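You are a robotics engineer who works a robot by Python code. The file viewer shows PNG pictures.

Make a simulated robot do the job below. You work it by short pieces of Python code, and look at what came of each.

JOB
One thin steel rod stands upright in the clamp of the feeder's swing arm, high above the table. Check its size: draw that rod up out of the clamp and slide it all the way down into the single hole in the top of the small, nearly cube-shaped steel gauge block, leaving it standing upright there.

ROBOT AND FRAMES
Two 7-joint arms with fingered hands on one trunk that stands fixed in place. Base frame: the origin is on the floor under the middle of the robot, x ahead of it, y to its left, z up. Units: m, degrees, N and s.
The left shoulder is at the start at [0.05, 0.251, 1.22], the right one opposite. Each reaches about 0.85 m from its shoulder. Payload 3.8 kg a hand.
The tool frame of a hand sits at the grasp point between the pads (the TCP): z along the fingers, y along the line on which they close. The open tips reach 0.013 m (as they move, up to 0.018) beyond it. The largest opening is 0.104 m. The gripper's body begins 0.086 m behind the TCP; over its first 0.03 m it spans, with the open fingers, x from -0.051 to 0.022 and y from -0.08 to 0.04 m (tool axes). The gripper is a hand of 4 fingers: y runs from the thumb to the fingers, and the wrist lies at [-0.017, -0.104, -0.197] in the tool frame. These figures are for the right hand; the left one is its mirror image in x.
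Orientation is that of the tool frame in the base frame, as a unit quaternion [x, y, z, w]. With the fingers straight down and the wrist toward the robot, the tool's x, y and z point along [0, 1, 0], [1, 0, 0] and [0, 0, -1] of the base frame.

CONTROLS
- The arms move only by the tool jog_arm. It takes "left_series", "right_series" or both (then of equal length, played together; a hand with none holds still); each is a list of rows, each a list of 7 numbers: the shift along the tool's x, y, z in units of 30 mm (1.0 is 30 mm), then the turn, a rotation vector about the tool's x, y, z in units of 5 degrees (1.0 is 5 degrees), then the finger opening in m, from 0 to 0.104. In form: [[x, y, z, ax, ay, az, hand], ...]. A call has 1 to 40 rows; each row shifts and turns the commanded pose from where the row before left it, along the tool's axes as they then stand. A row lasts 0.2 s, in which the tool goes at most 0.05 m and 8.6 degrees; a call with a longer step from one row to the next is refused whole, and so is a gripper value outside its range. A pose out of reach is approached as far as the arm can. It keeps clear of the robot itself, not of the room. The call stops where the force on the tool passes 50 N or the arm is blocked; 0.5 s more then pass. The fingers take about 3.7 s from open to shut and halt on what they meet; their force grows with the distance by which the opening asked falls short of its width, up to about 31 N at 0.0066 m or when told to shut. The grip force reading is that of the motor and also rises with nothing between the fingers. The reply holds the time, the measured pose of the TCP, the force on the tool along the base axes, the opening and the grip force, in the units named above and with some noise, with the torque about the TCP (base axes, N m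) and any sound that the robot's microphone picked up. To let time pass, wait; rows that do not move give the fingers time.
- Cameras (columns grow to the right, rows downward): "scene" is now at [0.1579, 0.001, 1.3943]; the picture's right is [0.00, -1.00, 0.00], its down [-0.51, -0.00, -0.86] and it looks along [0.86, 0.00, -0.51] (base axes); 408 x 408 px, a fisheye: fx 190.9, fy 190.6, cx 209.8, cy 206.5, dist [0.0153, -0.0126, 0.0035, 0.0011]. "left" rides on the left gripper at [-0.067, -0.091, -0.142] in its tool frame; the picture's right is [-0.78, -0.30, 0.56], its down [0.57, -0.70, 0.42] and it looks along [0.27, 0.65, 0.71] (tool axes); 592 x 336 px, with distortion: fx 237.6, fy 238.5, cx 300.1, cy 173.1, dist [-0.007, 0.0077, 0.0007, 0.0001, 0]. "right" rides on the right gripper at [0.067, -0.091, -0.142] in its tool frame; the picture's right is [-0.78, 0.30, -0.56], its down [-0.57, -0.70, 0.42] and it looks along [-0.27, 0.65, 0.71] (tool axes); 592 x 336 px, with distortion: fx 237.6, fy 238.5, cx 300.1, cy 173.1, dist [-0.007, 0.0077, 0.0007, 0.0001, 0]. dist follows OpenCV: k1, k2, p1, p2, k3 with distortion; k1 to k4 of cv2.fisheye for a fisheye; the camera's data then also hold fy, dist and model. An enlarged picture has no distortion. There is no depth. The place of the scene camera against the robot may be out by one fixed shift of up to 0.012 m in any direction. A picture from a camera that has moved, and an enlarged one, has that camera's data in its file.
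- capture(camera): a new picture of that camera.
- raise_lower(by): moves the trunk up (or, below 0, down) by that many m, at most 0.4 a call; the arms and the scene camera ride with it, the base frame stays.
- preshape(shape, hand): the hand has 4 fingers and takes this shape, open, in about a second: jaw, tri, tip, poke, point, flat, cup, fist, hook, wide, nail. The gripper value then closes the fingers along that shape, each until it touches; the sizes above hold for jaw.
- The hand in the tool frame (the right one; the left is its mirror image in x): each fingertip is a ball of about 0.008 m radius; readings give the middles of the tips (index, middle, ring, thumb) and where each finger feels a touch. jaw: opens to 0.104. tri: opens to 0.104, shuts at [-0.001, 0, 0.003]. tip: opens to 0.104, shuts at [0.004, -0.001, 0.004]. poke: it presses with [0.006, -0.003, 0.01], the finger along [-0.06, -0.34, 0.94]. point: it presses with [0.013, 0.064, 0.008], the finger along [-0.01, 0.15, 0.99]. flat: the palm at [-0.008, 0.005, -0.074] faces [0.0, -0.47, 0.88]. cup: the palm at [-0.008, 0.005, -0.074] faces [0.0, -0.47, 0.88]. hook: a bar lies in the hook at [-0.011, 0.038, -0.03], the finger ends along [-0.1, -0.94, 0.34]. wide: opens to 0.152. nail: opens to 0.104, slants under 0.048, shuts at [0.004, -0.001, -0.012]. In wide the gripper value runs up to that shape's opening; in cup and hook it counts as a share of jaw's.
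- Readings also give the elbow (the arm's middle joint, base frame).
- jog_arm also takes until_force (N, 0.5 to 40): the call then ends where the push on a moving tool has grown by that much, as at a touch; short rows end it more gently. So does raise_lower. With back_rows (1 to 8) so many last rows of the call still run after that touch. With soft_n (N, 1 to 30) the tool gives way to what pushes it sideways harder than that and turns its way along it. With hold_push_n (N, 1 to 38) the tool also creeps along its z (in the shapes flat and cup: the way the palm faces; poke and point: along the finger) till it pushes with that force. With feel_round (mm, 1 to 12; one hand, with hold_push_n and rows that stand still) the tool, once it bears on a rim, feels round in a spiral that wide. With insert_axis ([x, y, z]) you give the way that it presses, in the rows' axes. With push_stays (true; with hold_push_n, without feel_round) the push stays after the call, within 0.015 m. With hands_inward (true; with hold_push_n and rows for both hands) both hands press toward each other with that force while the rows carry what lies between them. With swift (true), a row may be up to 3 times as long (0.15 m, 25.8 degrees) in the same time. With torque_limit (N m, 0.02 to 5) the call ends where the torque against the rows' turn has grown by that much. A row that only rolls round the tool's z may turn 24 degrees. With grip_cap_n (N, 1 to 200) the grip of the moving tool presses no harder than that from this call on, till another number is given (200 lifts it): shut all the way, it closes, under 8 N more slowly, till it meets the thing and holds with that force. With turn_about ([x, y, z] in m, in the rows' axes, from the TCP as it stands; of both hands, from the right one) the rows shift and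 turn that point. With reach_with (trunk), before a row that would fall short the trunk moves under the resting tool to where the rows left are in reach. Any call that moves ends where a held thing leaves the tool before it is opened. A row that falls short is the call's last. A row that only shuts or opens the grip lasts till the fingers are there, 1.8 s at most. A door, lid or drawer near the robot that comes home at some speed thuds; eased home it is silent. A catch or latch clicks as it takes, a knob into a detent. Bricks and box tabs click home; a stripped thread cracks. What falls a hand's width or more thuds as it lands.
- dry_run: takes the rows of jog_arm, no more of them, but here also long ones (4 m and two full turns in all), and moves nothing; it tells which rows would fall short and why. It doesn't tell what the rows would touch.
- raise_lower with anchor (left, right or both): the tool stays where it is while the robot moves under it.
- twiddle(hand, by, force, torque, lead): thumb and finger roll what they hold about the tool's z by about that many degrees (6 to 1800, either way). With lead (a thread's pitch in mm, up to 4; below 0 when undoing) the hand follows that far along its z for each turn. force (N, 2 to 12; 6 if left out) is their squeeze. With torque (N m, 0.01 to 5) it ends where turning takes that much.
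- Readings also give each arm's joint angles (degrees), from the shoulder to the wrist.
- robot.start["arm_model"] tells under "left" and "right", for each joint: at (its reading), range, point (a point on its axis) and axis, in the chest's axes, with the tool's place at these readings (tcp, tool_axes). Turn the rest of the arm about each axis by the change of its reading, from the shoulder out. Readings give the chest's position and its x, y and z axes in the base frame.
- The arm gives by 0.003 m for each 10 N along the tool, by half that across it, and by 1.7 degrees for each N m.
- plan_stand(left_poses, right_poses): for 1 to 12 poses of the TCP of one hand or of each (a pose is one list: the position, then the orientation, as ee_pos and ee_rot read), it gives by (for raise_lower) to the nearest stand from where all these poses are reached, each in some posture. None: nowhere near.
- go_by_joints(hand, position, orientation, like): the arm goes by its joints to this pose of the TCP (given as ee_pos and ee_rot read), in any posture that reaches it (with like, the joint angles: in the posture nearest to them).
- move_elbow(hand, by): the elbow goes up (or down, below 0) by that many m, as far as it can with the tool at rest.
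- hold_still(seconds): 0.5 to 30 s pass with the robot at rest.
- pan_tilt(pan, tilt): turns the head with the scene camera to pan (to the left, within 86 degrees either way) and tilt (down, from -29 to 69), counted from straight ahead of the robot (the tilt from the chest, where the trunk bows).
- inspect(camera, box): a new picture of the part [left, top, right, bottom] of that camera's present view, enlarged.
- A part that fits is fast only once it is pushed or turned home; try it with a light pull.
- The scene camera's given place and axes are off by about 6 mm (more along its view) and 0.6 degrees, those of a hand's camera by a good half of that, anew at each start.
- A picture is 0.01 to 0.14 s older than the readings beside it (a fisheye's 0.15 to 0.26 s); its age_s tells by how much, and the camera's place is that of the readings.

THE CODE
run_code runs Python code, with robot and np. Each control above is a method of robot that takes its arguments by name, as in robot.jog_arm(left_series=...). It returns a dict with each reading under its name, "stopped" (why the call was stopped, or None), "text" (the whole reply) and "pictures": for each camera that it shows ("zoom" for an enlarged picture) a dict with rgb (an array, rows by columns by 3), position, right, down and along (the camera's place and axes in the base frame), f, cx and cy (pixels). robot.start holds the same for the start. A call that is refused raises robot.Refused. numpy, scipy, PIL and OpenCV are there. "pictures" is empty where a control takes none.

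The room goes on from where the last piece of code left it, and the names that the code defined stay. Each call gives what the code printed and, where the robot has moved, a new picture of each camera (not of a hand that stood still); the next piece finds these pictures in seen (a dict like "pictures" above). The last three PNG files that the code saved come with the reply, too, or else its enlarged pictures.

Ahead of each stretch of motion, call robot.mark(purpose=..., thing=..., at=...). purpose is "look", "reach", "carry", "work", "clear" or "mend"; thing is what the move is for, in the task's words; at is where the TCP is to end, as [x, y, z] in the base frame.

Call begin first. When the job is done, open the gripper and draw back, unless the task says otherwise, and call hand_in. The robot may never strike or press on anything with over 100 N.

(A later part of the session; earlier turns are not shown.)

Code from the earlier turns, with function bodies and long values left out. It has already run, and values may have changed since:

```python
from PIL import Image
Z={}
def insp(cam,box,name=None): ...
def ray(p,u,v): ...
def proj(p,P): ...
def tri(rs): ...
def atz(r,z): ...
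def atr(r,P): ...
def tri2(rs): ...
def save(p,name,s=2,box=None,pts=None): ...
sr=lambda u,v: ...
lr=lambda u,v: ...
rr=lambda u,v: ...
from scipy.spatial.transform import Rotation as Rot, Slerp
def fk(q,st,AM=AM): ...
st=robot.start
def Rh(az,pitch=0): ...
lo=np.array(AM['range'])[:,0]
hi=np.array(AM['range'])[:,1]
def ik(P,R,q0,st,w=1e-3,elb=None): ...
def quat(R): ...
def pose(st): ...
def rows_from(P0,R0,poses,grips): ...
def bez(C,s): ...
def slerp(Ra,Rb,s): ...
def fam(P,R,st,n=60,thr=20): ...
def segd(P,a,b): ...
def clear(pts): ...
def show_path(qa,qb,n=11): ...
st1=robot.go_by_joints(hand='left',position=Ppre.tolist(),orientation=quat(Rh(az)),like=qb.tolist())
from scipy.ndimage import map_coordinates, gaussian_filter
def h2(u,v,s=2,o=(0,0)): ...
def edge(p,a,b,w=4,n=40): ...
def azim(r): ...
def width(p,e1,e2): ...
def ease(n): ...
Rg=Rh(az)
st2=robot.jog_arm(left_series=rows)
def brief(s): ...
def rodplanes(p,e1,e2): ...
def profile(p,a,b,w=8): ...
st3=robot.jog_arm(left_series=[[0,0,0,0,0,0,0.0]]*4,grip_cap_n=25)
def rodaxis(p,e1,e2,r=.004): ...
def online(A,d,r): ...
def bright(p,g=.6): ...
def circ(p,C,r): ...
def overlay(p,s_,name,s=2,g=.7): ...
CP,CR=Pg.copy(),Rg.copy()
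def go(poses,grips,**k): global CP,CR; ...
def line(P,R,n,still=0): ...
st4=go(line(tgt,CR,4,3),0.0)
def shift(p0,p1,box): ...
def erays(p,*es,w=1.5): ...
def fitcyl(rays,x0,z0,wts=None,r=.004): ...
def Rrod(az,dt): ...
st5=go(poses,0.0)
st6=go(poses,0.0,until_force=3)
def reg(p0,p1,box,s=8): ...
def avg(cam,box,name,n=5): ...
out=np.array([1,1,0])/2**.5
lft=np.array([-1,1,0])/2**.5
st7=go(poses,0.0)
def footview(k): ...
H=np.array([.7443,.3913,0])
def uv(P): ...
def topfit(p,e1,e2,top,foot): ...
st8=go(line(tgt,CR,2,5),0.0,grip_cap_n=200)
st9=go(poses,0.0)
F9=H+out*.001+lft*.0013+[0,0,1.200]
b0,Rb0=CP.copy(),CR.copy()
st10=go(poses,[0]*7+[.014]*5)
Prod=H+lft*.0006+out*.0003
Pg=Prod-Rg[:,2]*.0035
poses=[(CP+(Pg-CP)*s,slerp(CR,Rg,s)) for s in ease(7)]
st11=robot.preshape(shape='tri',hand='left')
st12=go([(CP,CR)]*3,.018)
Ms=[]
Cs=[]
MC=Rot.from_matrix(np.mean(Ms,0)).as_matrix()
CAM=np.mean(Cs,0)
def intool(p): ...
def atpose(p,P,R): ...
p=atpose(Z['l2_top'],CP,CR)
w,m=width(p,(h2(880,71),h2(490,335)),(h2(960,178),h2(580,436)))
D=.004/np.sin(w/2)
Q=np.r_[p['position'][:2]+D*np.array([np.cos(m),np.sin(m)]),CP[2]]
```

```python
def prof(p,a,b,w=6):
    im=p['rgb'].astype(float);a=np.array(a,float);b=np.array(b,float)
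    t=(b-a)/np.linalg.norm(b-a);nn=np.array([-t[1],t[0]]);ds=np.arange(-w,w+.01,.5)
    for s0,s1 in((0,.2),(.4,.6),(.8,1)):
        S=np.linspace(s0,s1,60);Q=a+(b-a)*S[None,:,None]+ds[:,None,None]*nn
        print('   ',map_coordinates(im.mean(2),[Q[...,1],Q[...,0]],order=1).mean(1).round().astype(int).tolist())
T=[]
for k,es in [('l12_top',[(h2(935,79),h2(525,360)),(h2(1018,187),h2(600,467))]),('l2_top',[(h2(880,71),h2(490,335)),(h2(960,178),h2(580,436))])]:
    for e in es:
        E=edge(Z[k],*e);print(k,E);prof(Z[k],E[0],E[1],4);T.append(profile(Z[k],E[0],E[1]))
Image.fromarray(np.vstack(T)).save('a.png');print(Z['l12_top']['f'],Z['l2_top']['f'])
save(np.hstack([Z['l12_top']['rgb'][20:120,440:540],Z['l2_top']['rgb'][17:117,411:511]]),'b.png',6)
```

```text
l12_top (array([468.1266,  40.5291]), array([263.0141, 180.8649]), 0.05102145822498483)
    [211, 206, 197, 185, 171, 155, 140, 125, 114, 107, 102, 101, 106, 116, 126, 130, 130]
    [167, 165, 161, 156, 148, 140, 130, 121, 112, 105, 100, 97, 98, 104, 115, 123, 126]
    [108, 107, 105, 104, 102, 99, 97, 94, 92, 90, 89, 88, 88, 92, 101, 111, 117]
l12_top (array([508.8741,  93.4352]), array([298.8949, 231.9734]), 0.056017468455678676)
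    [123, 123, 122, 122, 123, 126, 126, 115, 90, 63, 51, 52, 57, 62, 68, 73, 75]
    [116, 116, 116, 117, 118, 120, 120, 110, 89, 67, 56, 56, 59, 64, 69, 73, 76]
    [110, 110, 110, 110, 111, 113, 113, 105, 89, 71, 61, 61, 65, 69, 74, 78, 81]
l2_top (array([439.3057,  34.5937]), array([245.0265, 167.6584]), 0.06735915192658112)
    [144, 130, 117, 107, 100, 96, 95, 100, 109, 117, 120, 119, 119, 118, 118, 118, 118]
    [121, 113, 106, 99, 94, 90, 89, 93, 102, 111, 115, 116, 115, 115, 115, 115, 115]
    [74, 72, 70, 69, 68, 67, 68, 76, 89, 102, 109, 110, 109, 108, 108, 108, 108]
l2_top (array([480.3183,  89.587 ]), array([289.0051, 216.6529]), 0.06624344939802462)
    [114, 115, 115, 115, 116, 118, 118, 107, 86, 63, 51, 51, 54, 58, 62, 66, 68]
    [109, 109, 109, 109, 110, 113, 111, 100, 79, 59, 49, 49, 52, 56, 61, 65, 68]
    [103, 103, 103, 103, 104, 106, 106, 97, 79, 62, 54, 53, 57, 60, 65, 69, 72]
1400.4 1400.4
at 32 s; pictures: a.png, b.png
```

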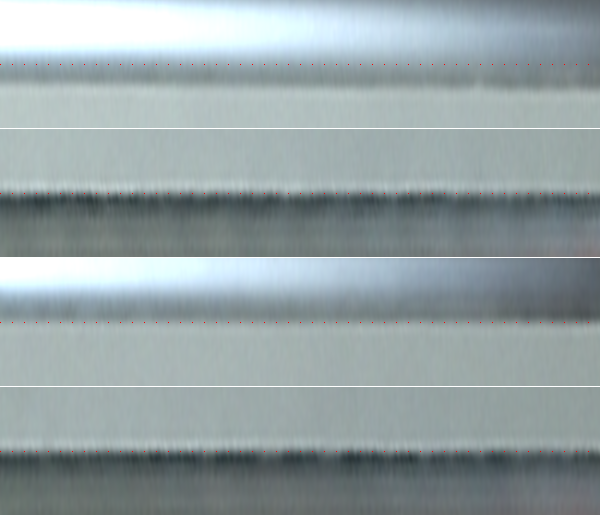

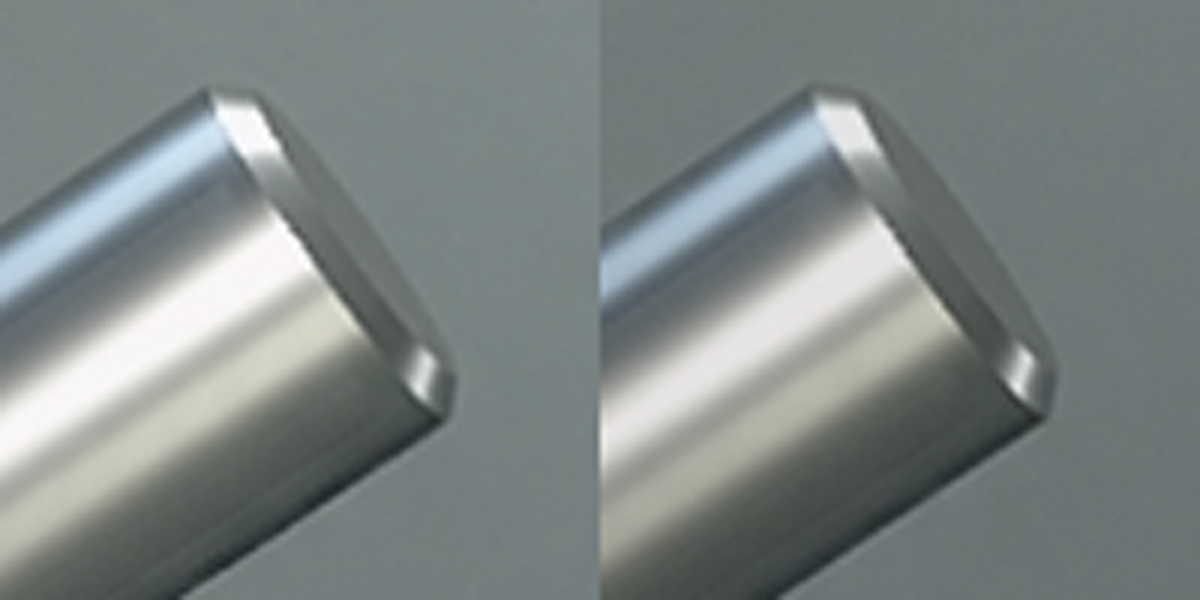

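```python
p=atpose(Z['l12_top'],CP,CR)
w,m=width(p,((466.7,38.5),(261.3,178.4)),(h2(1018,187),h2(600,467)))
D=.004/np.sin(w/2);Q=np.r_[p['position'][:2]+D*np.array([np.cos(m),np.sin(m)]),CP[2]];q=CR.T@(Q-CP);print('in tool',q)
sh=q-np.array([0,-.0004,.003]);assert np.linalg.norm(sh)<.003
tgt=CP+CR@sh
robot.mark(purpose='mend',thing='steel rod',at=tgt.tolist())
st13=go(line(tgt,CR,1,5),[.018]+[.005]*5,grip_cap_n=5);brief(st13)
insp('left',[274,175,374,232],'l13_top');overlay(Z['l13_top'],st13,'a.png',g=1)
insp('left',[245,190,345,247],'l13_f');overlay(Z['l13_f'],st13,'b.png')
avg('scene',[90,145,120,180],'s_low13');avg('right',[0,0,50,40],'r_low13');footview('13')
```

```text
[[46.184, 46.145], [43.463, 43.436]] 0.039420042926400965 0.056017468455678676 D(8mm) 0.16884554803241208 [0.743  0.3898]
in tool [-0.     -0.0019  0.002 ]
stopped None t 34.0
  left_ee_pos: [0.7408, 0.3901, 1.3986]
  left_ee_rot: [-0.078, 0.703, 0.078, 0.702]
  left_contact_force: [-0.3, -0.4, 0.1]
  left_mean force: [-0.05, -0.06, 0.03]
  left_moment: [0.03, 0.02, -0.01]
  left_gripper_width: 0.0068
  left_grasp_force: 4.8
  left_fingertips: [[-0.008, 0.0097, 0.0034], [0.0107, 0.0093, 0.0032], [0.0301, -0.0066, -0.0622], [0.0003, -0.0121, 0.0018]]
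  left_touch: [[-0.0081, 0.0049, 0.0011], [0.0106, 0.0026, 0.0008], -, [-0.0003, -0.0045, 0.0013]]
  left_joint angles: [132.4, 26.2, -129.0, 69.4, -142.8, 79.8, 4.5]
  left_elbow: [0.2957, 0.3742, 1.3907]
  left joints allow a turn about the tool's z of: [40.0, -360.0]
  chest position: [0.034, 0.0007, 1.221]
reg -2.0 0.0 0.9920784
reg -2.0 -4.75 0.9810018
start 160 [55, 51, 49, 47, 57, 75, 90, 106, 114, 114, 101, 87, 72, 65, 61, 60, 59, 63, 70, 75, 81, 90, 100, 98, 89, 78, 68, 66, 71, 75, 72, 66, 63, 63, 64, 63, 65]
start 200 [29, 28, 29, 30, 24, 30, 62, 87, 96, 107, 108, 99, 86, 77, 67, 62, 57, 58, 61, 67, 72, 77, 83, 91, 88, 80, 71, 66, 68, 71, 71, 52, 24, 15, 21, 22, 22]
start 260 [76, 77, 75, 76, 74, 75, 84, 94, 97, 96, 98, 93, 83, 76, 71, 68, 67, 69, 70, 72, 74, 79, 85, 86, 81, 73, 61, 53, 45, 43, 47, 57, 62, 67, 64, 61, 59]
now 160 [66, 64, 64, 58, 52, 52, 61, 78, 96, 113, 122, 123, 114, 98, 82, 73, 67, 66, 67, 71, 78, 84, 88, 100, 109, 109, 100, 85, 74, 71, 73, 75, 74, 71, 68, 67, 68]
now 200 [25, 26, 27, 27, 27, 28, 25, 28, 43, 74, 105, 118, 114, 109, 99, 88, 78, 72, 67, 64, 64, 69, 76, 82, 90, 99, 101, 96, 85, 74, 69, 73, 82, 70, 46, 28, 21]
now 260 [83, 83, 83, 84, 83, 83, 83, 82, 85, 88, 95, 100, 101, 101, 97, 90, 80, 74, 69, 68, 69, 75, 81, 85, 89, 94, 98, 96, 88, 78, 66, 60, 60, 64, 67, 67, 65]
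start 12 [61, 56, 51, 61, 92, 101, 99, 96, 69, 45, 44, 43, 40, 39, 38, 36, 34, 31, 31, 30, 29, 30] [53, 58, 61, 67, 72, 73, 73, 67, 55, 73, 98, 100, 97, 97, 98, 96, 98, 97, 99, 92, 68, 79]
now 12 [54, 53, 50, 65, 91, 92, 90, 90, 90, 90, 90, 90, 90, 90, 92, 88, 57, 35, 35, 35, 32, 29] [92, 84, 76, 70, 62, 55, 50, 51, 53, 57, 62, 69, 75, 82, 88, 87, 72, 79, 100, 85, 62, 73]
at 34 s; pictures: scene, left, a.png, b.png, c.png
```

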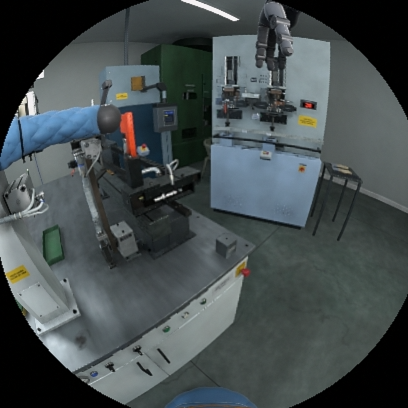

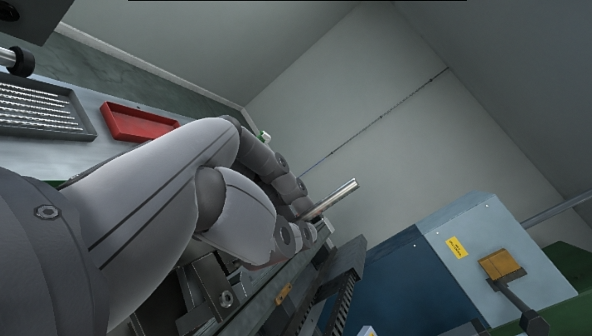

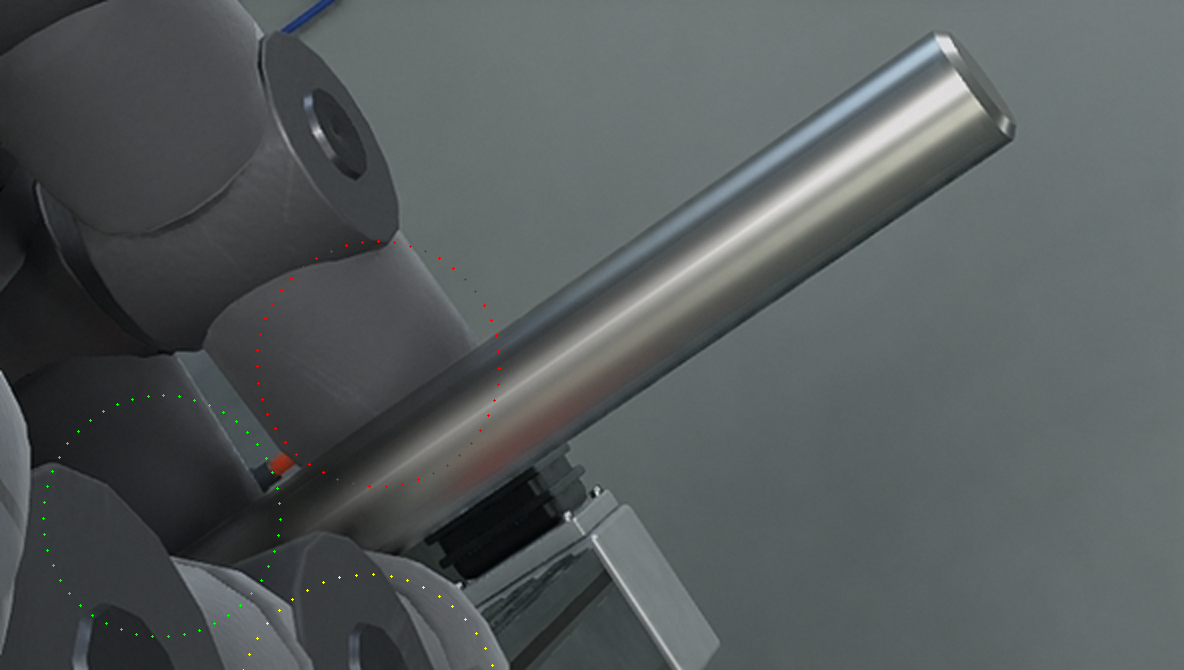

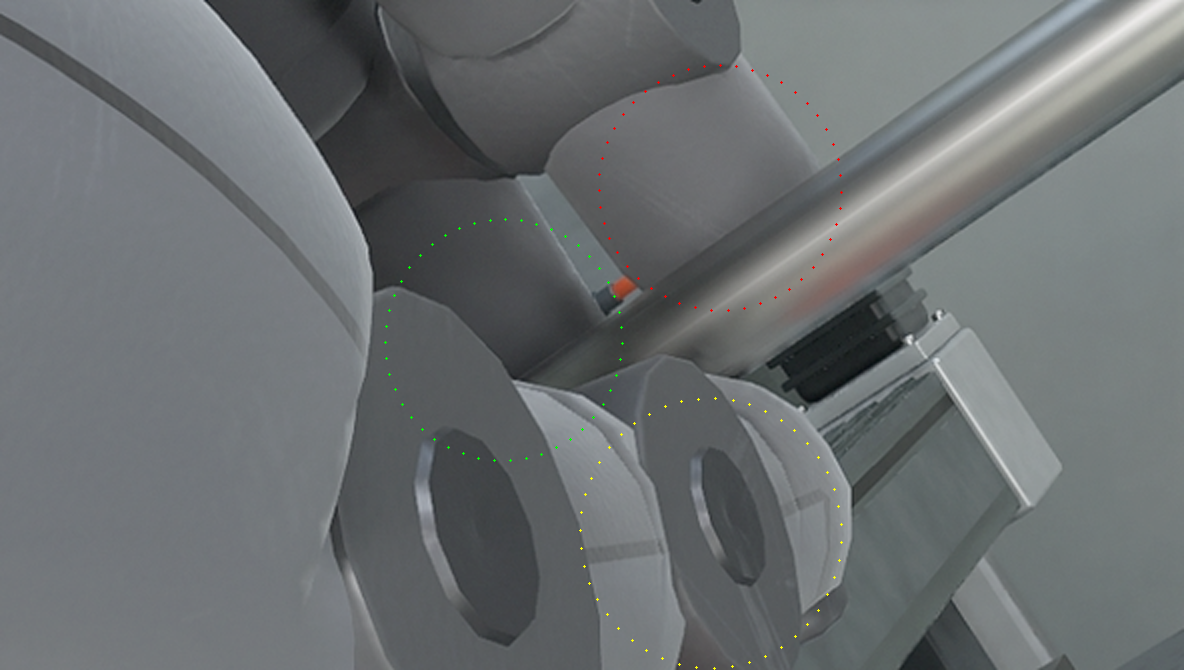

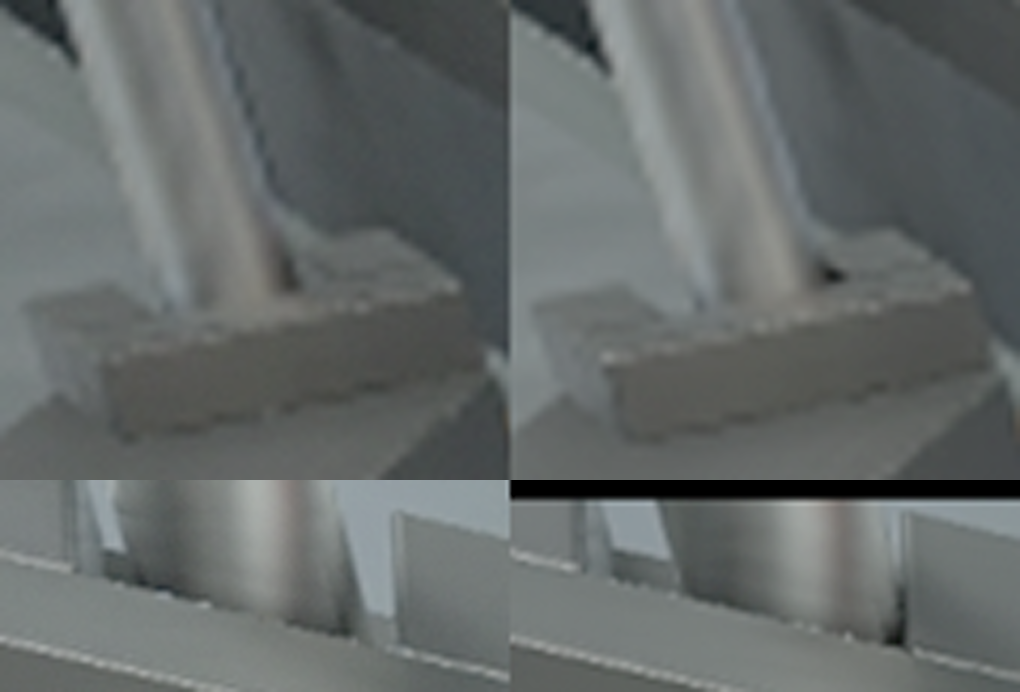

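```python
b0=CP.copy()
print(robot.dry_run(left_series=[[-.05/.03,0,0,0,0,0,.005]]*3)['text'])
robot.mark(purpose='work',thing='steel rod',at=(b0+[0,0,.15]).tolist())
poses=[(b0+[0,0,z],CR) for z in (.001,.003,.007,.012,.017,.02,.02,.02)]
st14=go(poses,.005);brief(st14)
insp('left',[274,175,374,232],'l14_top');overlay(Z['l14_top'],st14,'a.png',g=1)
insp('left',[185,240,285,297],'l14_clamp');save(bright(Z['l14_clamp']),'b.png',2)
insp('scene',[90,145,120,180],'s_low14');save(Z['s_low14'],'c.png',1.5)
```

```text
every row is in reach
left fingertips at the last pose, as now bent (base frame): [[0.742, 0.399, 1.558], [0.742, 0.399, 1.539], [0.682, 0.369, 1.52], [0.745, 0.379, 1.55]]
stopped None t 35.7
  left_ee_pos: [0.7403, 0.3892, 1.4188]
  left_ee_rot: [-0.078, 0.703, 0.078, 0.702]
  left_contact_force: [-0.4, -0.4, -0.9]
  left_mean force: [0.1, -0.12, -1.43]
  left_moment: [0.0, 0.0, 0.0]
  left_gripper_width: 0.0068
  left_grasp_force: 5.0
  left_fingertips: [[-0.008, 0.0097, 0.0034], [0.0107, 0.0093, 0.0032], [0.0303, -0.0062, -0.0613], [0.0003, -0.0121, 0.0018]]
  left_touch: [[-0.0089, 0.0042, 0.0011], [0.0105, 0.003, 0.0009], -, [-0.0002, -0.0035, 0.0013]]
  left_joint angles: [133.4, 25.5, -128.2, 67.1, -141.7, 78.9, 1.8]
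  left_elbow: [0.2947, 0.3659, 1.3944]
  left joints allow a turn about the tool's z of: [40.0, -360.0]
  chest position: [0.0341, 0.0007, 1.221]
at 36 s; pictures: scene, left, a.png, b.png, c.png
```

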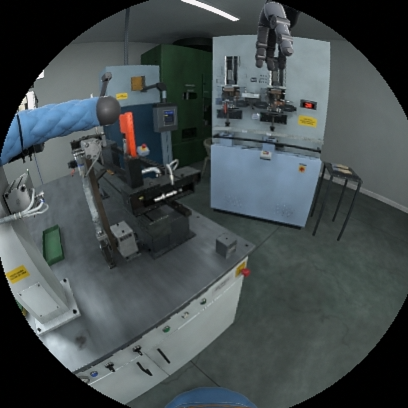

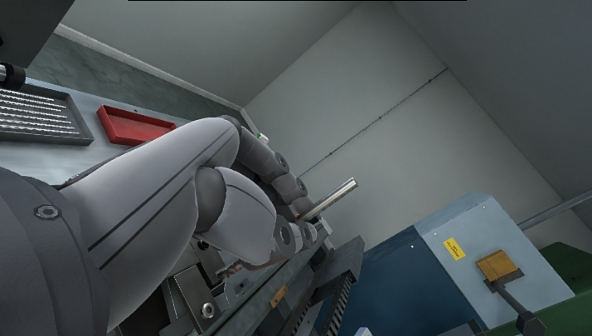

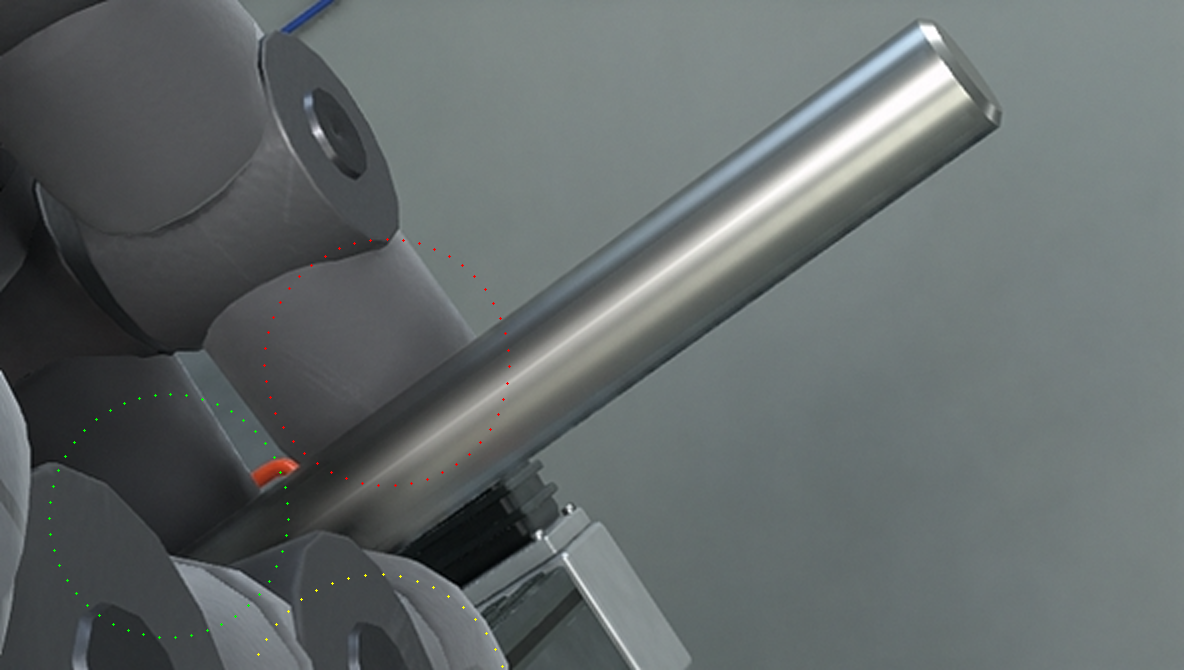

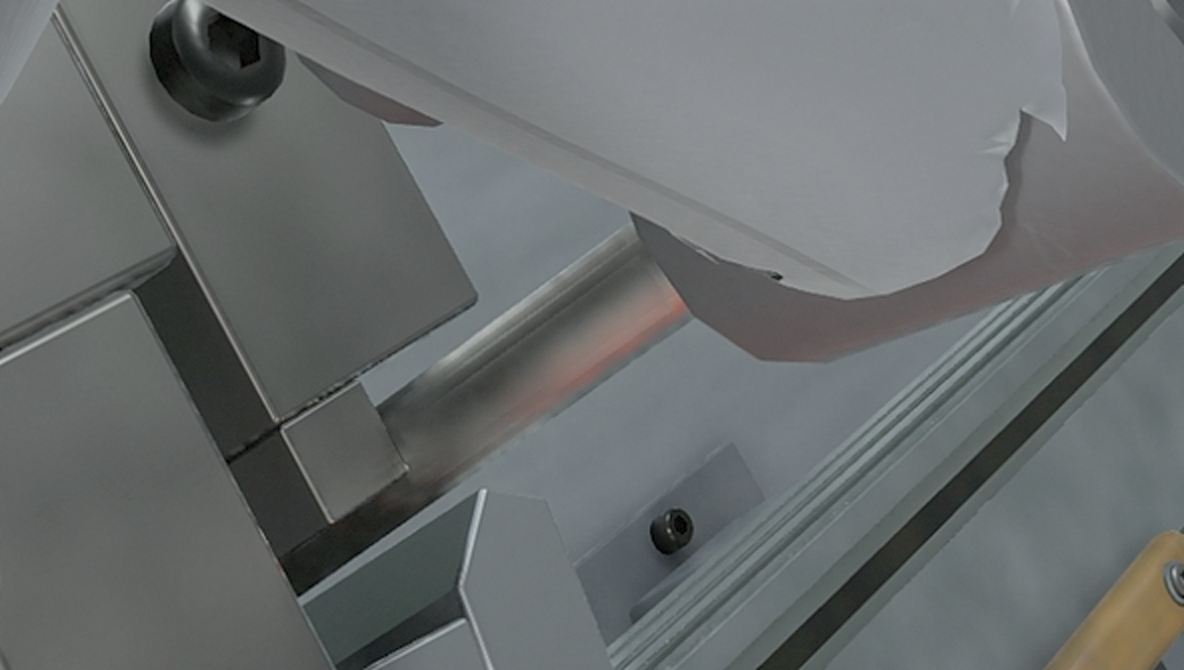

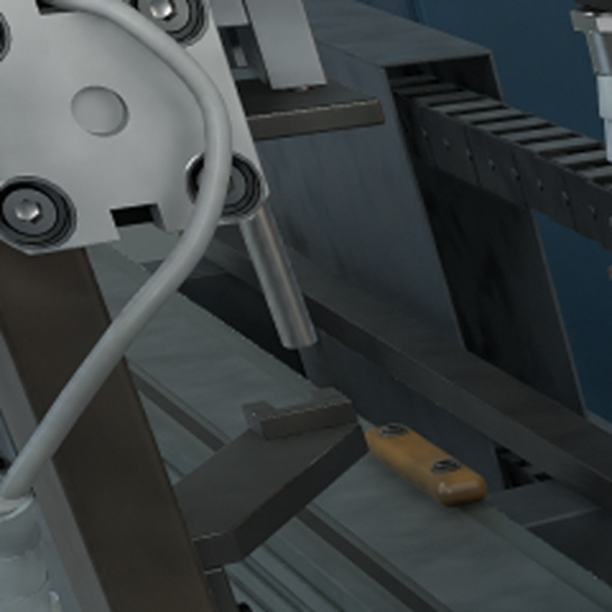

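```python
from scipy.interpolate import CubicSpline, PchipInterpolator
def jac(q,s_):
    p,R,_=fk(q,s_);J=np.zeros((6,7))
    for i in range(7):
        dq=np.array(q,float);dq[i]+=.05;p2,R2,_=fk(dq,s_)
        J[:3,i]=(p2-p)/np.radians(.05);J[3:,i]=Rot.from_matrix(R2@R.T).as_rotvec()/np.radians(.05)
    return p,R,J
def simik(poses,s_,lam=.02):
    q=np.array(s_['left_joint angles'],float);p0,R0,_=fk(q,s_);dp=p0-CP;dR=R0@CR.T;Q=[q.copy()];E=[0]
    for P,R in poses:
        for it in range(8):
            p,r,J=jac(q,s_);e=np.r_[P+dp-p,.3*Rot.from_matrix(dR@R@r.T).as_rotvec()];J[3:]*=.3
            Ji=J.T@np.linalg.inv(J@J.T+lam**2*np.eye(6))
            g=np.radians(np.clip(lo+20-q,0,None)-np.clip(q-hi+20,0,None))*.1
            q=np.clip(q+np.degrees(Ji@e+(np.eye(7)-Ji@J)@g),lo,hi)
        Q.append(q.copy());E.append(np.linalg.norm(e))
    return np.array(Q),np.array(E)
Phole=np.array([.736,-.064,.895])
def carry(azf,a1,a2,n=38):
    top=np.array([CP[0]-.002,CP[1]+.003,1.535])
    K=np.array([CP,CP+(top-CP)*.33+lft*.0005,CP+(top-CP)*.66+lft*.0003,top,[.725,.372,1.566],[.695,.29,1.565],[.69,.16,1.48],[.71,.02,1.31],[.732,-.055,1.18],[.736,-.064,1.135]])
    L=np.r_[0,np.cumsum(np.linalg.norm(np.diff(K,axis=0),axis=1))]
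    sp=PchipInterpolator(L,K);azs=PchipInterpolator(L,[13,13,13,12,7,-8+.3*(a1+35),a1,a2,azf+.08*(a2-azf),azf])
    x=np.linspace(0,L[-1],2000);v=np.minimum(np.interp(x,[0,.16,.30,L[-1]],[.07,.07,.16,.16]),np.sqrt(.15*(np.minimum(x,L[-1]-x)+.0005)))
    t=np.r_[0,np.cumsum(np.diff(x)/v[1:])];xs=np.interp(np.linspace(0,t[-1],n+1)[1:],t,x)
    return [(sp(x_),Rh(float(azs(x_)))) for x_ in xs]
for cand in [(-60,-35,-55),(-60,-45,-60),(-65,-50,-65),(-70,-50,-70),(-75,-55,-75),(-50,-30,-45)]:
    poses=carry(*cand);Q,E=simik(poses,st14)
    r=robot.dry_run(left_series=rows_from(CP,CR,poses+[(poses[-1][0]-[0,0,.06],poses[-1][1]),(poses[-1][0]-[0,0,.115],poses[-1][1])],[.005]*40))
    print(cand,'maxstep',np.abs(np.diff(Q,axis=0)).max(0).round(0),'end',Q[-1].round(0),'min|q6|',np.abs(Q[:,5]).min().round(1),'err',E.max().round(4),r['text'].split('\n')[0][:230])
```

```text
(-60, -35, -55) maxstep [ 7.  9. 18.  5.  5.  4. 19.] end [ 115.   -8. -147.   73. -164.   48.   72.] min|q6| 41.5 err 0.1584 left hand would fall short: row 28, 29, 30, 31, 32, 33, 34, 35, 36, 37, 38, 39, 40 (row 28: joint 5 at its end (1 is at the shoulder); short by 0.034 m and 2.0 degrees; another posture of the arm reaches the last pose; with reach_
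(-60, -45, -60) maxstep [ 8.  9. 15.  6.  5.  7. 23.] end [  47.  -18.  -11.   71. -164.   27. -101.] min|q6| 26.5 err 0.1337 left hand would fall short: row 29, 30, 31, 32, 33, 34, 35, 36, 37, 38, 39, 40 (row 29: joint 5 at its end (1 is at the shoulder); short by 0.028 m and 0.0 degrees; another posture of the arm reaches the last pose; with reach_with
(-65, -50, -65) maxstep [ 9.  5.  9.  6.  5.  8. 12.] end [  51.   -9.  -22.   69. -164.   25.  -95.] min|q6| 24.7 err 0.0466 every row is in reach
(-70, -50, -70) maxstep [7. 4. 7. 6. 5. 8. 8.] end [  59.    3.  -42.   66. -158.   18.  -76.] min|q6| 18.1 err 0.0076 every row is in reach
(-75, -55, -75) maxstep [7. 3. 6. 6. 4. 9. 5.] end [  68.   10.  -58.   62. -150.   10.  -66.] min|q6| 9.8 err 0.0001 every row is in reach
(-50, -30, -45) maxstep [3. 5. 6. 5. 4. 3. 7.] end [ 115.  -10. -147.   72. -164.   53.   59.] min|q6| 51.9 err 0.0449 left hand would fall short: row 32, 33, 34, 35, 36, 37, 38, 39, 40 (row 32: joint 3, 5 at its end (1 is at the shoulder); short by 0.023 m and 1.0 degrees; another posture of the arm reaches the last pose; with reach_with the robo
at 36 s; pictures: scene
```

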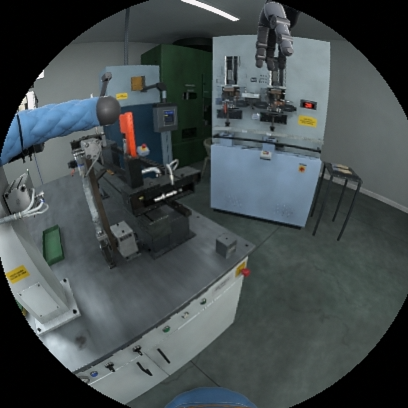

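```python
def carry(azf,a0,a1,a2,n=38):
    top=np.array([CP[0]-.002,CP[1]+.003,1.535])
    K=np.array([CP,CP+(top-CP)*.33+lft*.0005,CP+(top-CP)*.66+lft*.0003,top,[.727,.372,1.564],[.70,.29,1.566],[.695,.16,1.535],[.705,.05,1.45],[.722,-.025,1.31],[.734,-.06,1.19],[.736,-.064,1.135]])
    L=np.r_[0,np.cumsum(np.linalg.norm(np.diff(K,axis=0),axis=1))]
    sp=PchipInterpolator(L,K);azs=PchipInterpolator(L,[13,13,13,12,5,-16,a0,a1,a2,azf+.15*(a2-azf),azf])
    x=np.linspace(0,L[-1],2000);v=np.minimum(np.interp(x,[0,.16,.30,L[-1]],[.08,.08,.14,.14]),np.sqrt(.15*(np.minimum(x,L[-1]-x)+.0005)))
    t=np.r_[0,np.cumsum(np.diff(x)/v[1:])];xs=np.interp(np.linspace(0,t[-1],n+1)[1:],t,x)
    return [(sp(x_),Rh(float(azs(x_)))) for x_ in xs]
for cand in [(-75,-50,-75,-77),(-78,-52,-80,-82),(-75,-54,-84,-86),(-78,-56,-88,-90)]:
    poses=carry(*cand);ex=[(poses[-1][0]-[0,0,.06],poses[-1][1]),(poses[-1][0]-[0,0,.115],poses[-1][1])];Q,E=simik(poses+ex,st14)
    rows=rows_from(CP,CR,poses+ex,[.005]*40)
    r=robot.dry_run(left_series=rows)
    print(cand,'maxrot',np.linalg.norm(np.array(rows)[:,3:6],axis=1).max()*5,'maxstep',np.abs(np.diff(Q,axis=0)).max(0).round(0),'end',Q[-3].round(0),Q[-1].round(0),'min|q6|',np.abs(Q[:,5]).min().round(1),'err',E.max().round(4),'clr',min(clear(fk(q,st14)[2]) for q in Q),r['text'].split('\n')[0][:230])
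    print(Q[::3,4].round(0),Q[::3,5].round(0))
```

```text
(-75, -50, -75, -77) maxrot 8.250713087959372 maxstep [10.  3. 12.  9. 21.  9. 17.] end [  68.   10.  -58.   62. -149.   10.  -67.] [  62.    5.  -62.   47. -147.   -7.  -72.] min|q6| 2.3 err 0.0007 clr 0.082 every row is in reach
[-142. -141. -137. -134. -132. -128. -120.  -97.  -83. -123. -144. -153. -152. -149.] [79. 78. 75. 69. 65. 56. 37. 18. 11. 11. 14. 13. 11.  2.]
(-78, -52, -80, -82) maxrot 8.714302261915497 maxstep [ 9.  4. 11. 10. 18.  7. 22.] end [  96.   11. -115.   60.  -63.  -21. -102.] [  83.    4. -118.   43.  -82.  -29.  -85.] min|q6| 1.0 err 0.0001 clr 0.072 every row is in reach
[-142. -141. -137. -134. -132. -128. -118.  -82.  -67.  -71.  -68.  -59.  -62.  -73.] [ 79.  78.  75.  69.  65.  56.  36.  19.  19.   9.  -6. -17. -20. -24.]
(-75, -54, -84, -86) maxrot 9.222529822181663 maxstep [ 9.  4. 16.  9. 18. 12. 25.] end [  96.   12. -114.   62.  -50.  -23. -115.] [  82.    6. -114.   47.  -74.  -27.  -98.] min|q6| 4.8 err 0.0 clr 0.067 every row is in reach
[-142. -141. -137. -134. -132. -128. -116.  -73.  -60.  -61.  -64.  -48.  -49.  -62.] [ 79.  78.  75.  69.  65.  56.  34.  21.  25.  17.   5. -18. -22. -24.]
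(-78, -56, -88, -90) maxrot 9.73280350256844 maxstep [10.  4. 13. 10. 33. 10. 26.] end [  84.   14.  -90.   60.  -63.   -9. -125.] [  75.    7.  -96.   43. -105.  -20.  -84.] min|q6| 2.3 err 0.0006 clr 0.064 every row is in reach
[-142. -141. -137. -134. -132. -128. -114.  -66.  -54.  -54.  -57.  -56.  -60.  -96.] [ 79.  78.  75.  69.  66.  56.  32.  25.  31.  25.  14.  -6.  -9. -10.]
at 36 s; pictures: scene
```

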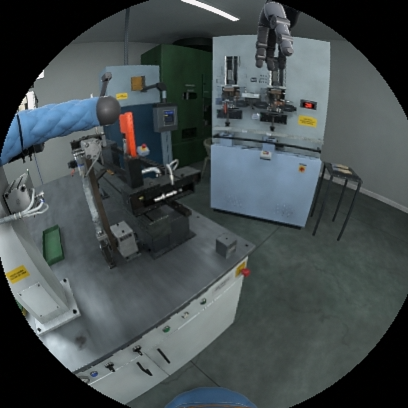

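```python
top=np.array([CP[0]-.002,CP[1]+.003,1.545])
K=np.array([CP,CP+(top-CP)*.33+lft*.0005,CP+(top-CP)*.66+lft*.0003,top,[.728,.376,1.572],[.70,.29,1.572],[.695,.15,1.545],[.705,.03,1.48]])
L=np.r_[0,np.cumsum(np.linalg.norm(np.diff(K,axis=0),axis=1))]
sp=PchipInterpolator(L,K);azs=PchipInterpolator(L,[13,13,13,11,4,-14,-47,-80])
x=np.linspace(0,L[-1],2000);v=np.minimum(np.interp(x,[0,.17,.28,L[-1]],[.06,.06,.12,.12]),np.sqrt(.15*(np.minimum(x,L[-1]-x)+.0005)))
t=np.r_[0,np.cumsum(np.diff(x)/v[1:])];n=int(t[-1]/.2)+1;xs=np.interp(np.linspace(0,t[-1],n+1)[1:],t,x)
poses=[(sp(x_),Rh(float(azs(x_)))) for x_ in xs];Q,E=simik(poses,st14)
rows=rows_from(CP,CR,poses,[.005]*40);r=robot.dry_run(left_series=rows)
clr=min(clear(fk(q,st14)[2]) for q in Q)
print(n,np.linalg.norm(np.array(rows)[:,3:6],axis=1).max()*5,np.abs(np.diff(Q,axis=0)).max(0).round(0),Q[-1].round(0),clr,r['text'])
assert r['text'].startswith('every row') and clr>.07
robot.mark(purpose='carry',thing='steel rod',at=[.736,-.064,1.12])
st15=go(poses,.005);brief(st15)
insp('left',[274,175,374,232],'l15_top');save(Z['l15_top'],'a.png',2)
insp('left',[125,279,225,336],'l15_foot');save(Z['l15_foot'],'b.png',2)
```

```text
36 5.675515356837729 [ 4.  2.  6.  4. 10.  5. 13.] [ 117.   23.  -83.   58.  -68.   24. -101.] 0.082 every row is in reach
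left fingertips at the last pose, as now bent (base frame): [[0.715, 0.028, 1.488], [0.714, 0.029, 1.469], [0.689, 0.09, 1.45], [0.695, 0.026, 1.48]]
stopped None t 43.5
  left_ee_pos: [0.7049, 0.0291, 1.479]
  left_ee_rot: [0.455, 0.541, -0.455, 0.541]
  left_contact_force: [-0.8, -0.4, -1.3]
  left_moment: [0.02, -0.02, -0.01]
  left_gripper_width: 0.0061
  left_grasp_force: 4.8
  left_fingertips: [[-0.008, 0.0086, 0.0031], [0.0107, 0.0093, 0.0032], [0.0298, -0.0056, -0.062], [-0.0004, -0.0109, 0.0027]]
  left_touch: [[-0.0082, 0.0029, 0.002], [0.0106, 0.002, 0.0007], -, [-0.0002, -0.0057, 0.0006]]
  left_joint angles: [116.7, 23.0, -82.7, 58.0, -68.9, 24.4, -100.4]
  left_elbow: [0.3347, 0.3505, 1.3375]
  left joints allow a turn about the tool's z of: [40.0, -40.0]
  chest position: [0.0353, 0.0003, 1.221]
at 44 s; pictures: scene, left, a.png, b.png
```

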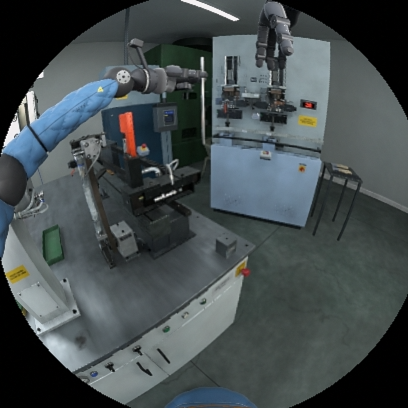

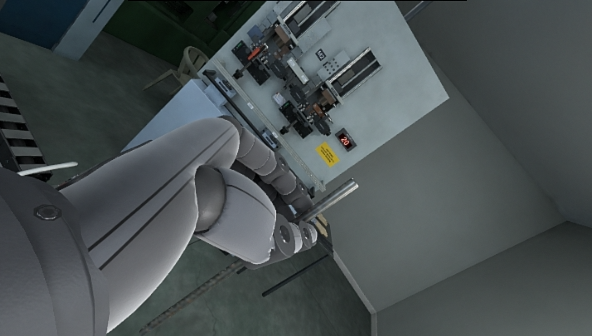

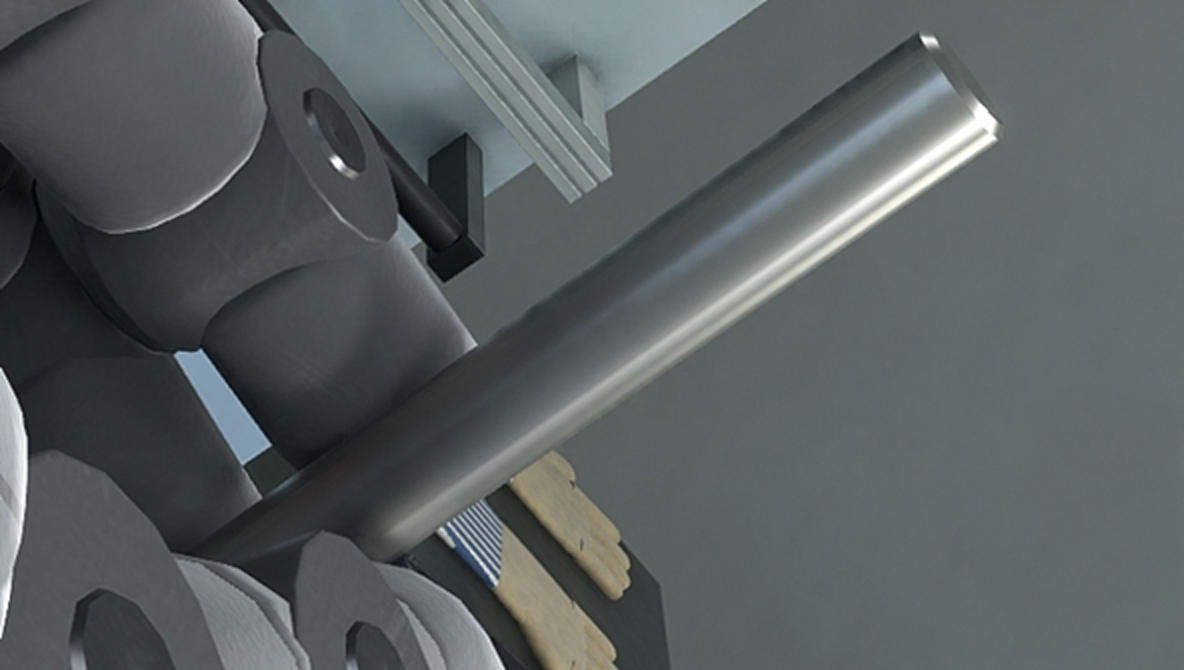

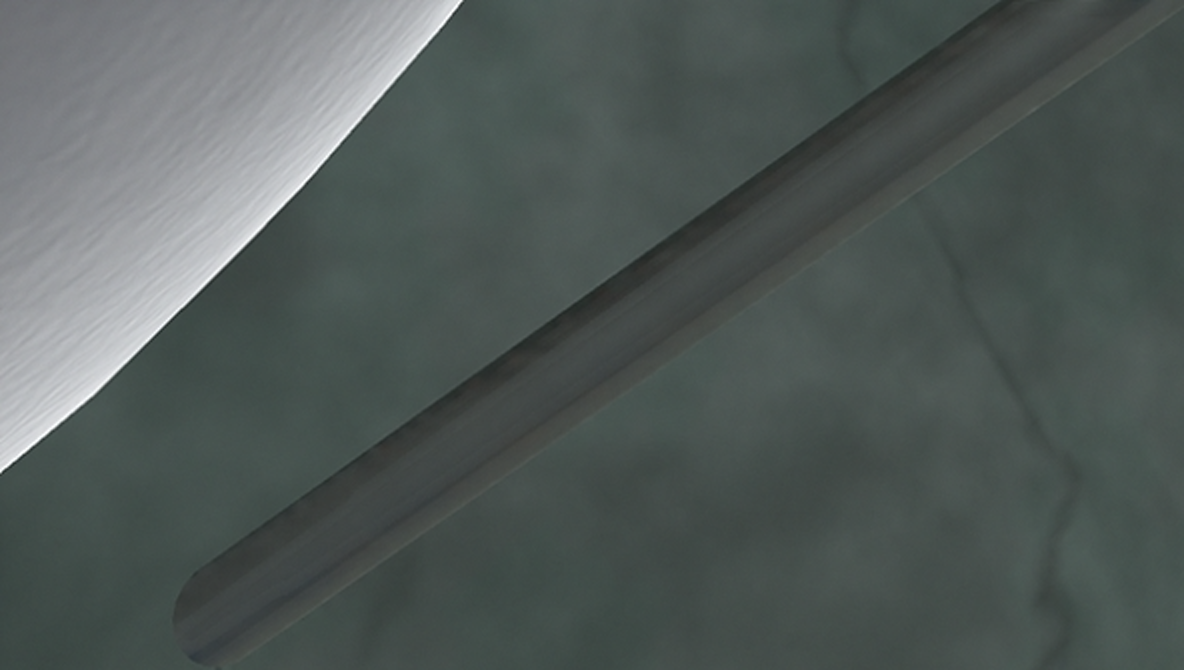

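```python
avg('scene',[178,52,228,102],'s15_top',3);avg('scene',[178,102,228,152],'s15_bot',3)
save(Z['s15_top'],'a.png',2.5);save(Z['s15_bot'],'b.png',2.5)
avg('scene',[150,30,270,215],'s15_all',3);save(Z['s15_all'],'c.png',2.5)
```

```text
at 44 s; pictures: a.png, b.png, c.png
```

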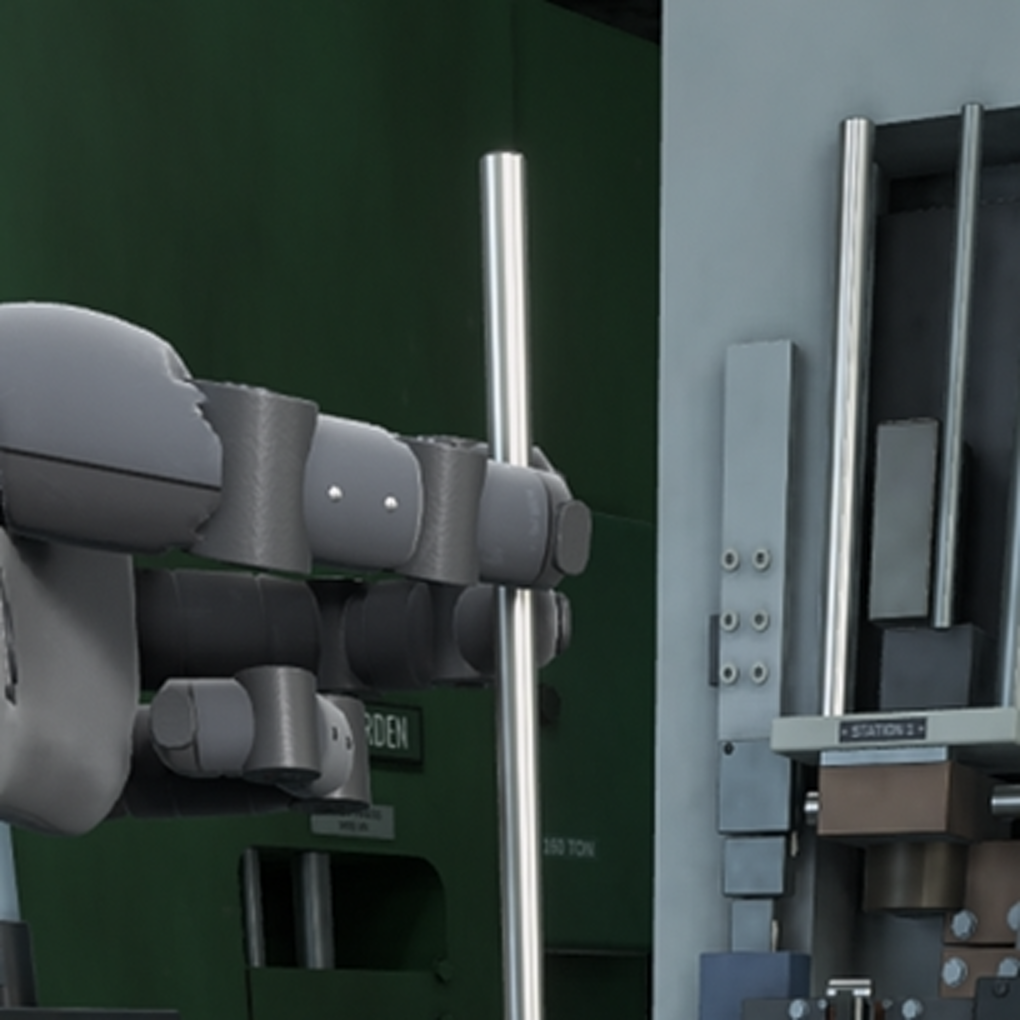

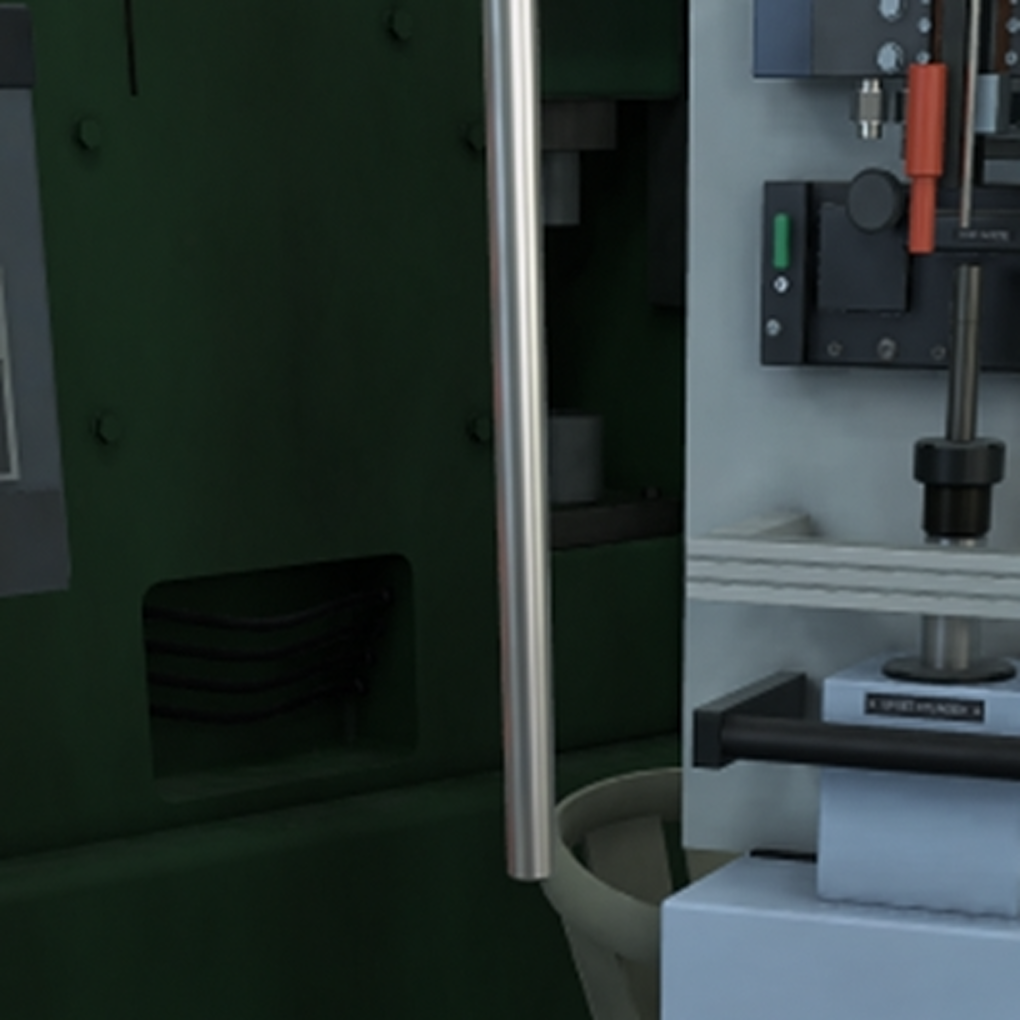

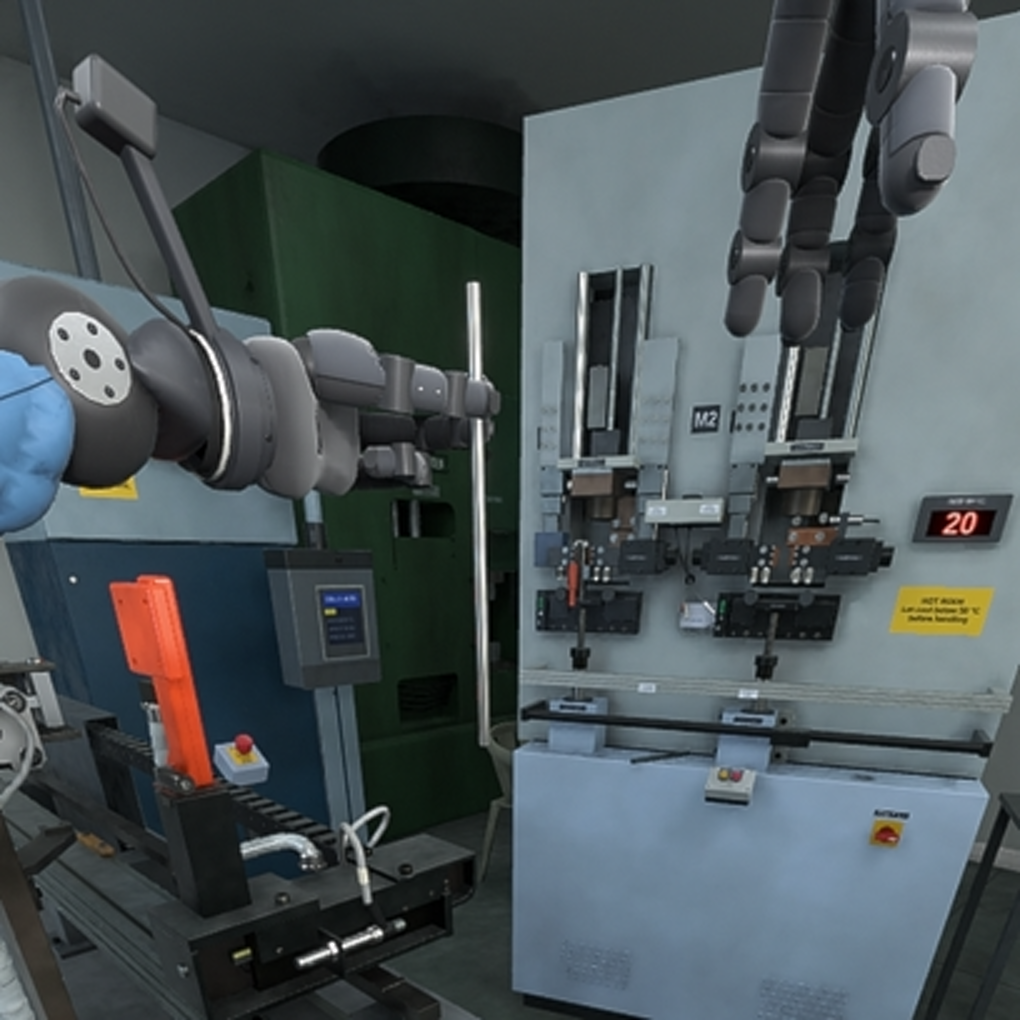

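```python
def plane(r1,r2): n=np.cross(r1[1],r2[1]);return n/np.linalg.norm(n)
def tiltdeg(n): return np.degrees(np.arcsin(n[2]))
g=lambda u,v:h2(u,v,2.5)
a_=erays(Z['s15_top'],(g(480,170),g(488,420)),(g(525,170),g(531,420)))
b_=erays(Z['s15_bot'],(g(500,600),g(507,860)),(g(550,560),g(553,780)))
ns=plane(a_[0],b_[1])+plane(a_[2],b_[3]);ns/=np.linalg.norm(ns)
c_=erays(Z['s15_top'],(g(663,60),g(658,500)));d_=erays(Z['s15_bot'],(g(685,610),g(683,760)))
nv=plane(c_[0],d_[1]);print('scene rod',ns,tiltdeg(ns),'ref',nv,tiltdeg(nv))
a_=erays(Z['l15_top'],(h2(905,42),h2(500,331)),(h2(985,148),h2(570,440)))
b_=erays(Z['l15_foot'],(h2(980,15),h2(215,557)),(h2(1150,33),h2(260,648)))
print([tiltdeg(plane(*q)) for q in (a_[:2],a_[2:],b_[:2],b_[2:],(a_[0],b_[1]),(a_[2],b_[3]))])
nl=plane(a_[0],b_[1])+plane(a_[2],b_[3]);nl/=np.linalg.norm(nl);print('hand rod',nl,tiltdeg(nl))
A,d,res=fitcyl(a_+b_,[.705,.029,.001,.001],1.48);print(A,d,res)
avg('left',[320,80,470,190],'l15_v',3);save(Z['l15_v'],'a.png',2)
L15=seen['left'];e=erays(L15,((380,309.5),(560,224)),((335,178),(445,100.5)),w=2.5);print([ (plane(*q),tiltdeg(plane(*q))) for q in (e[:2],e[2:])])
```

```text
scene rod [-0.0359  0.9993 -0.0097] -0.5557216531910424 ref [0.0121 0.9999 0.0023] 0.1317128838387864
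[np.float64(-1.5133005832137725), np.float64(-1.511541307768658), np.float64(-1.0727835987391416), np.float64(-1.1435504116111896), np.float64(-1.11309172304405), np.float64(-1.2007700882739842)]
hand rod [ 0.7326  0.6803 -0.0202] -1.1572286901727906
[0.7108 0.0251 1.48  ] [ 0.039  -0.0128  0.9992] [ 0.1082 -0.1252  0.098  -0.0848 -0.0124  0.0234 -0.0451  0.038 ]
[(array([-0.955 , -0.2965,  0.0004]), np.float64(0.024829167225678673)), (array([-0.6896, -0.7242, -0.0012]), np.float64(-0.06904600094807167))]
at 44 s; pictures: a.png
```

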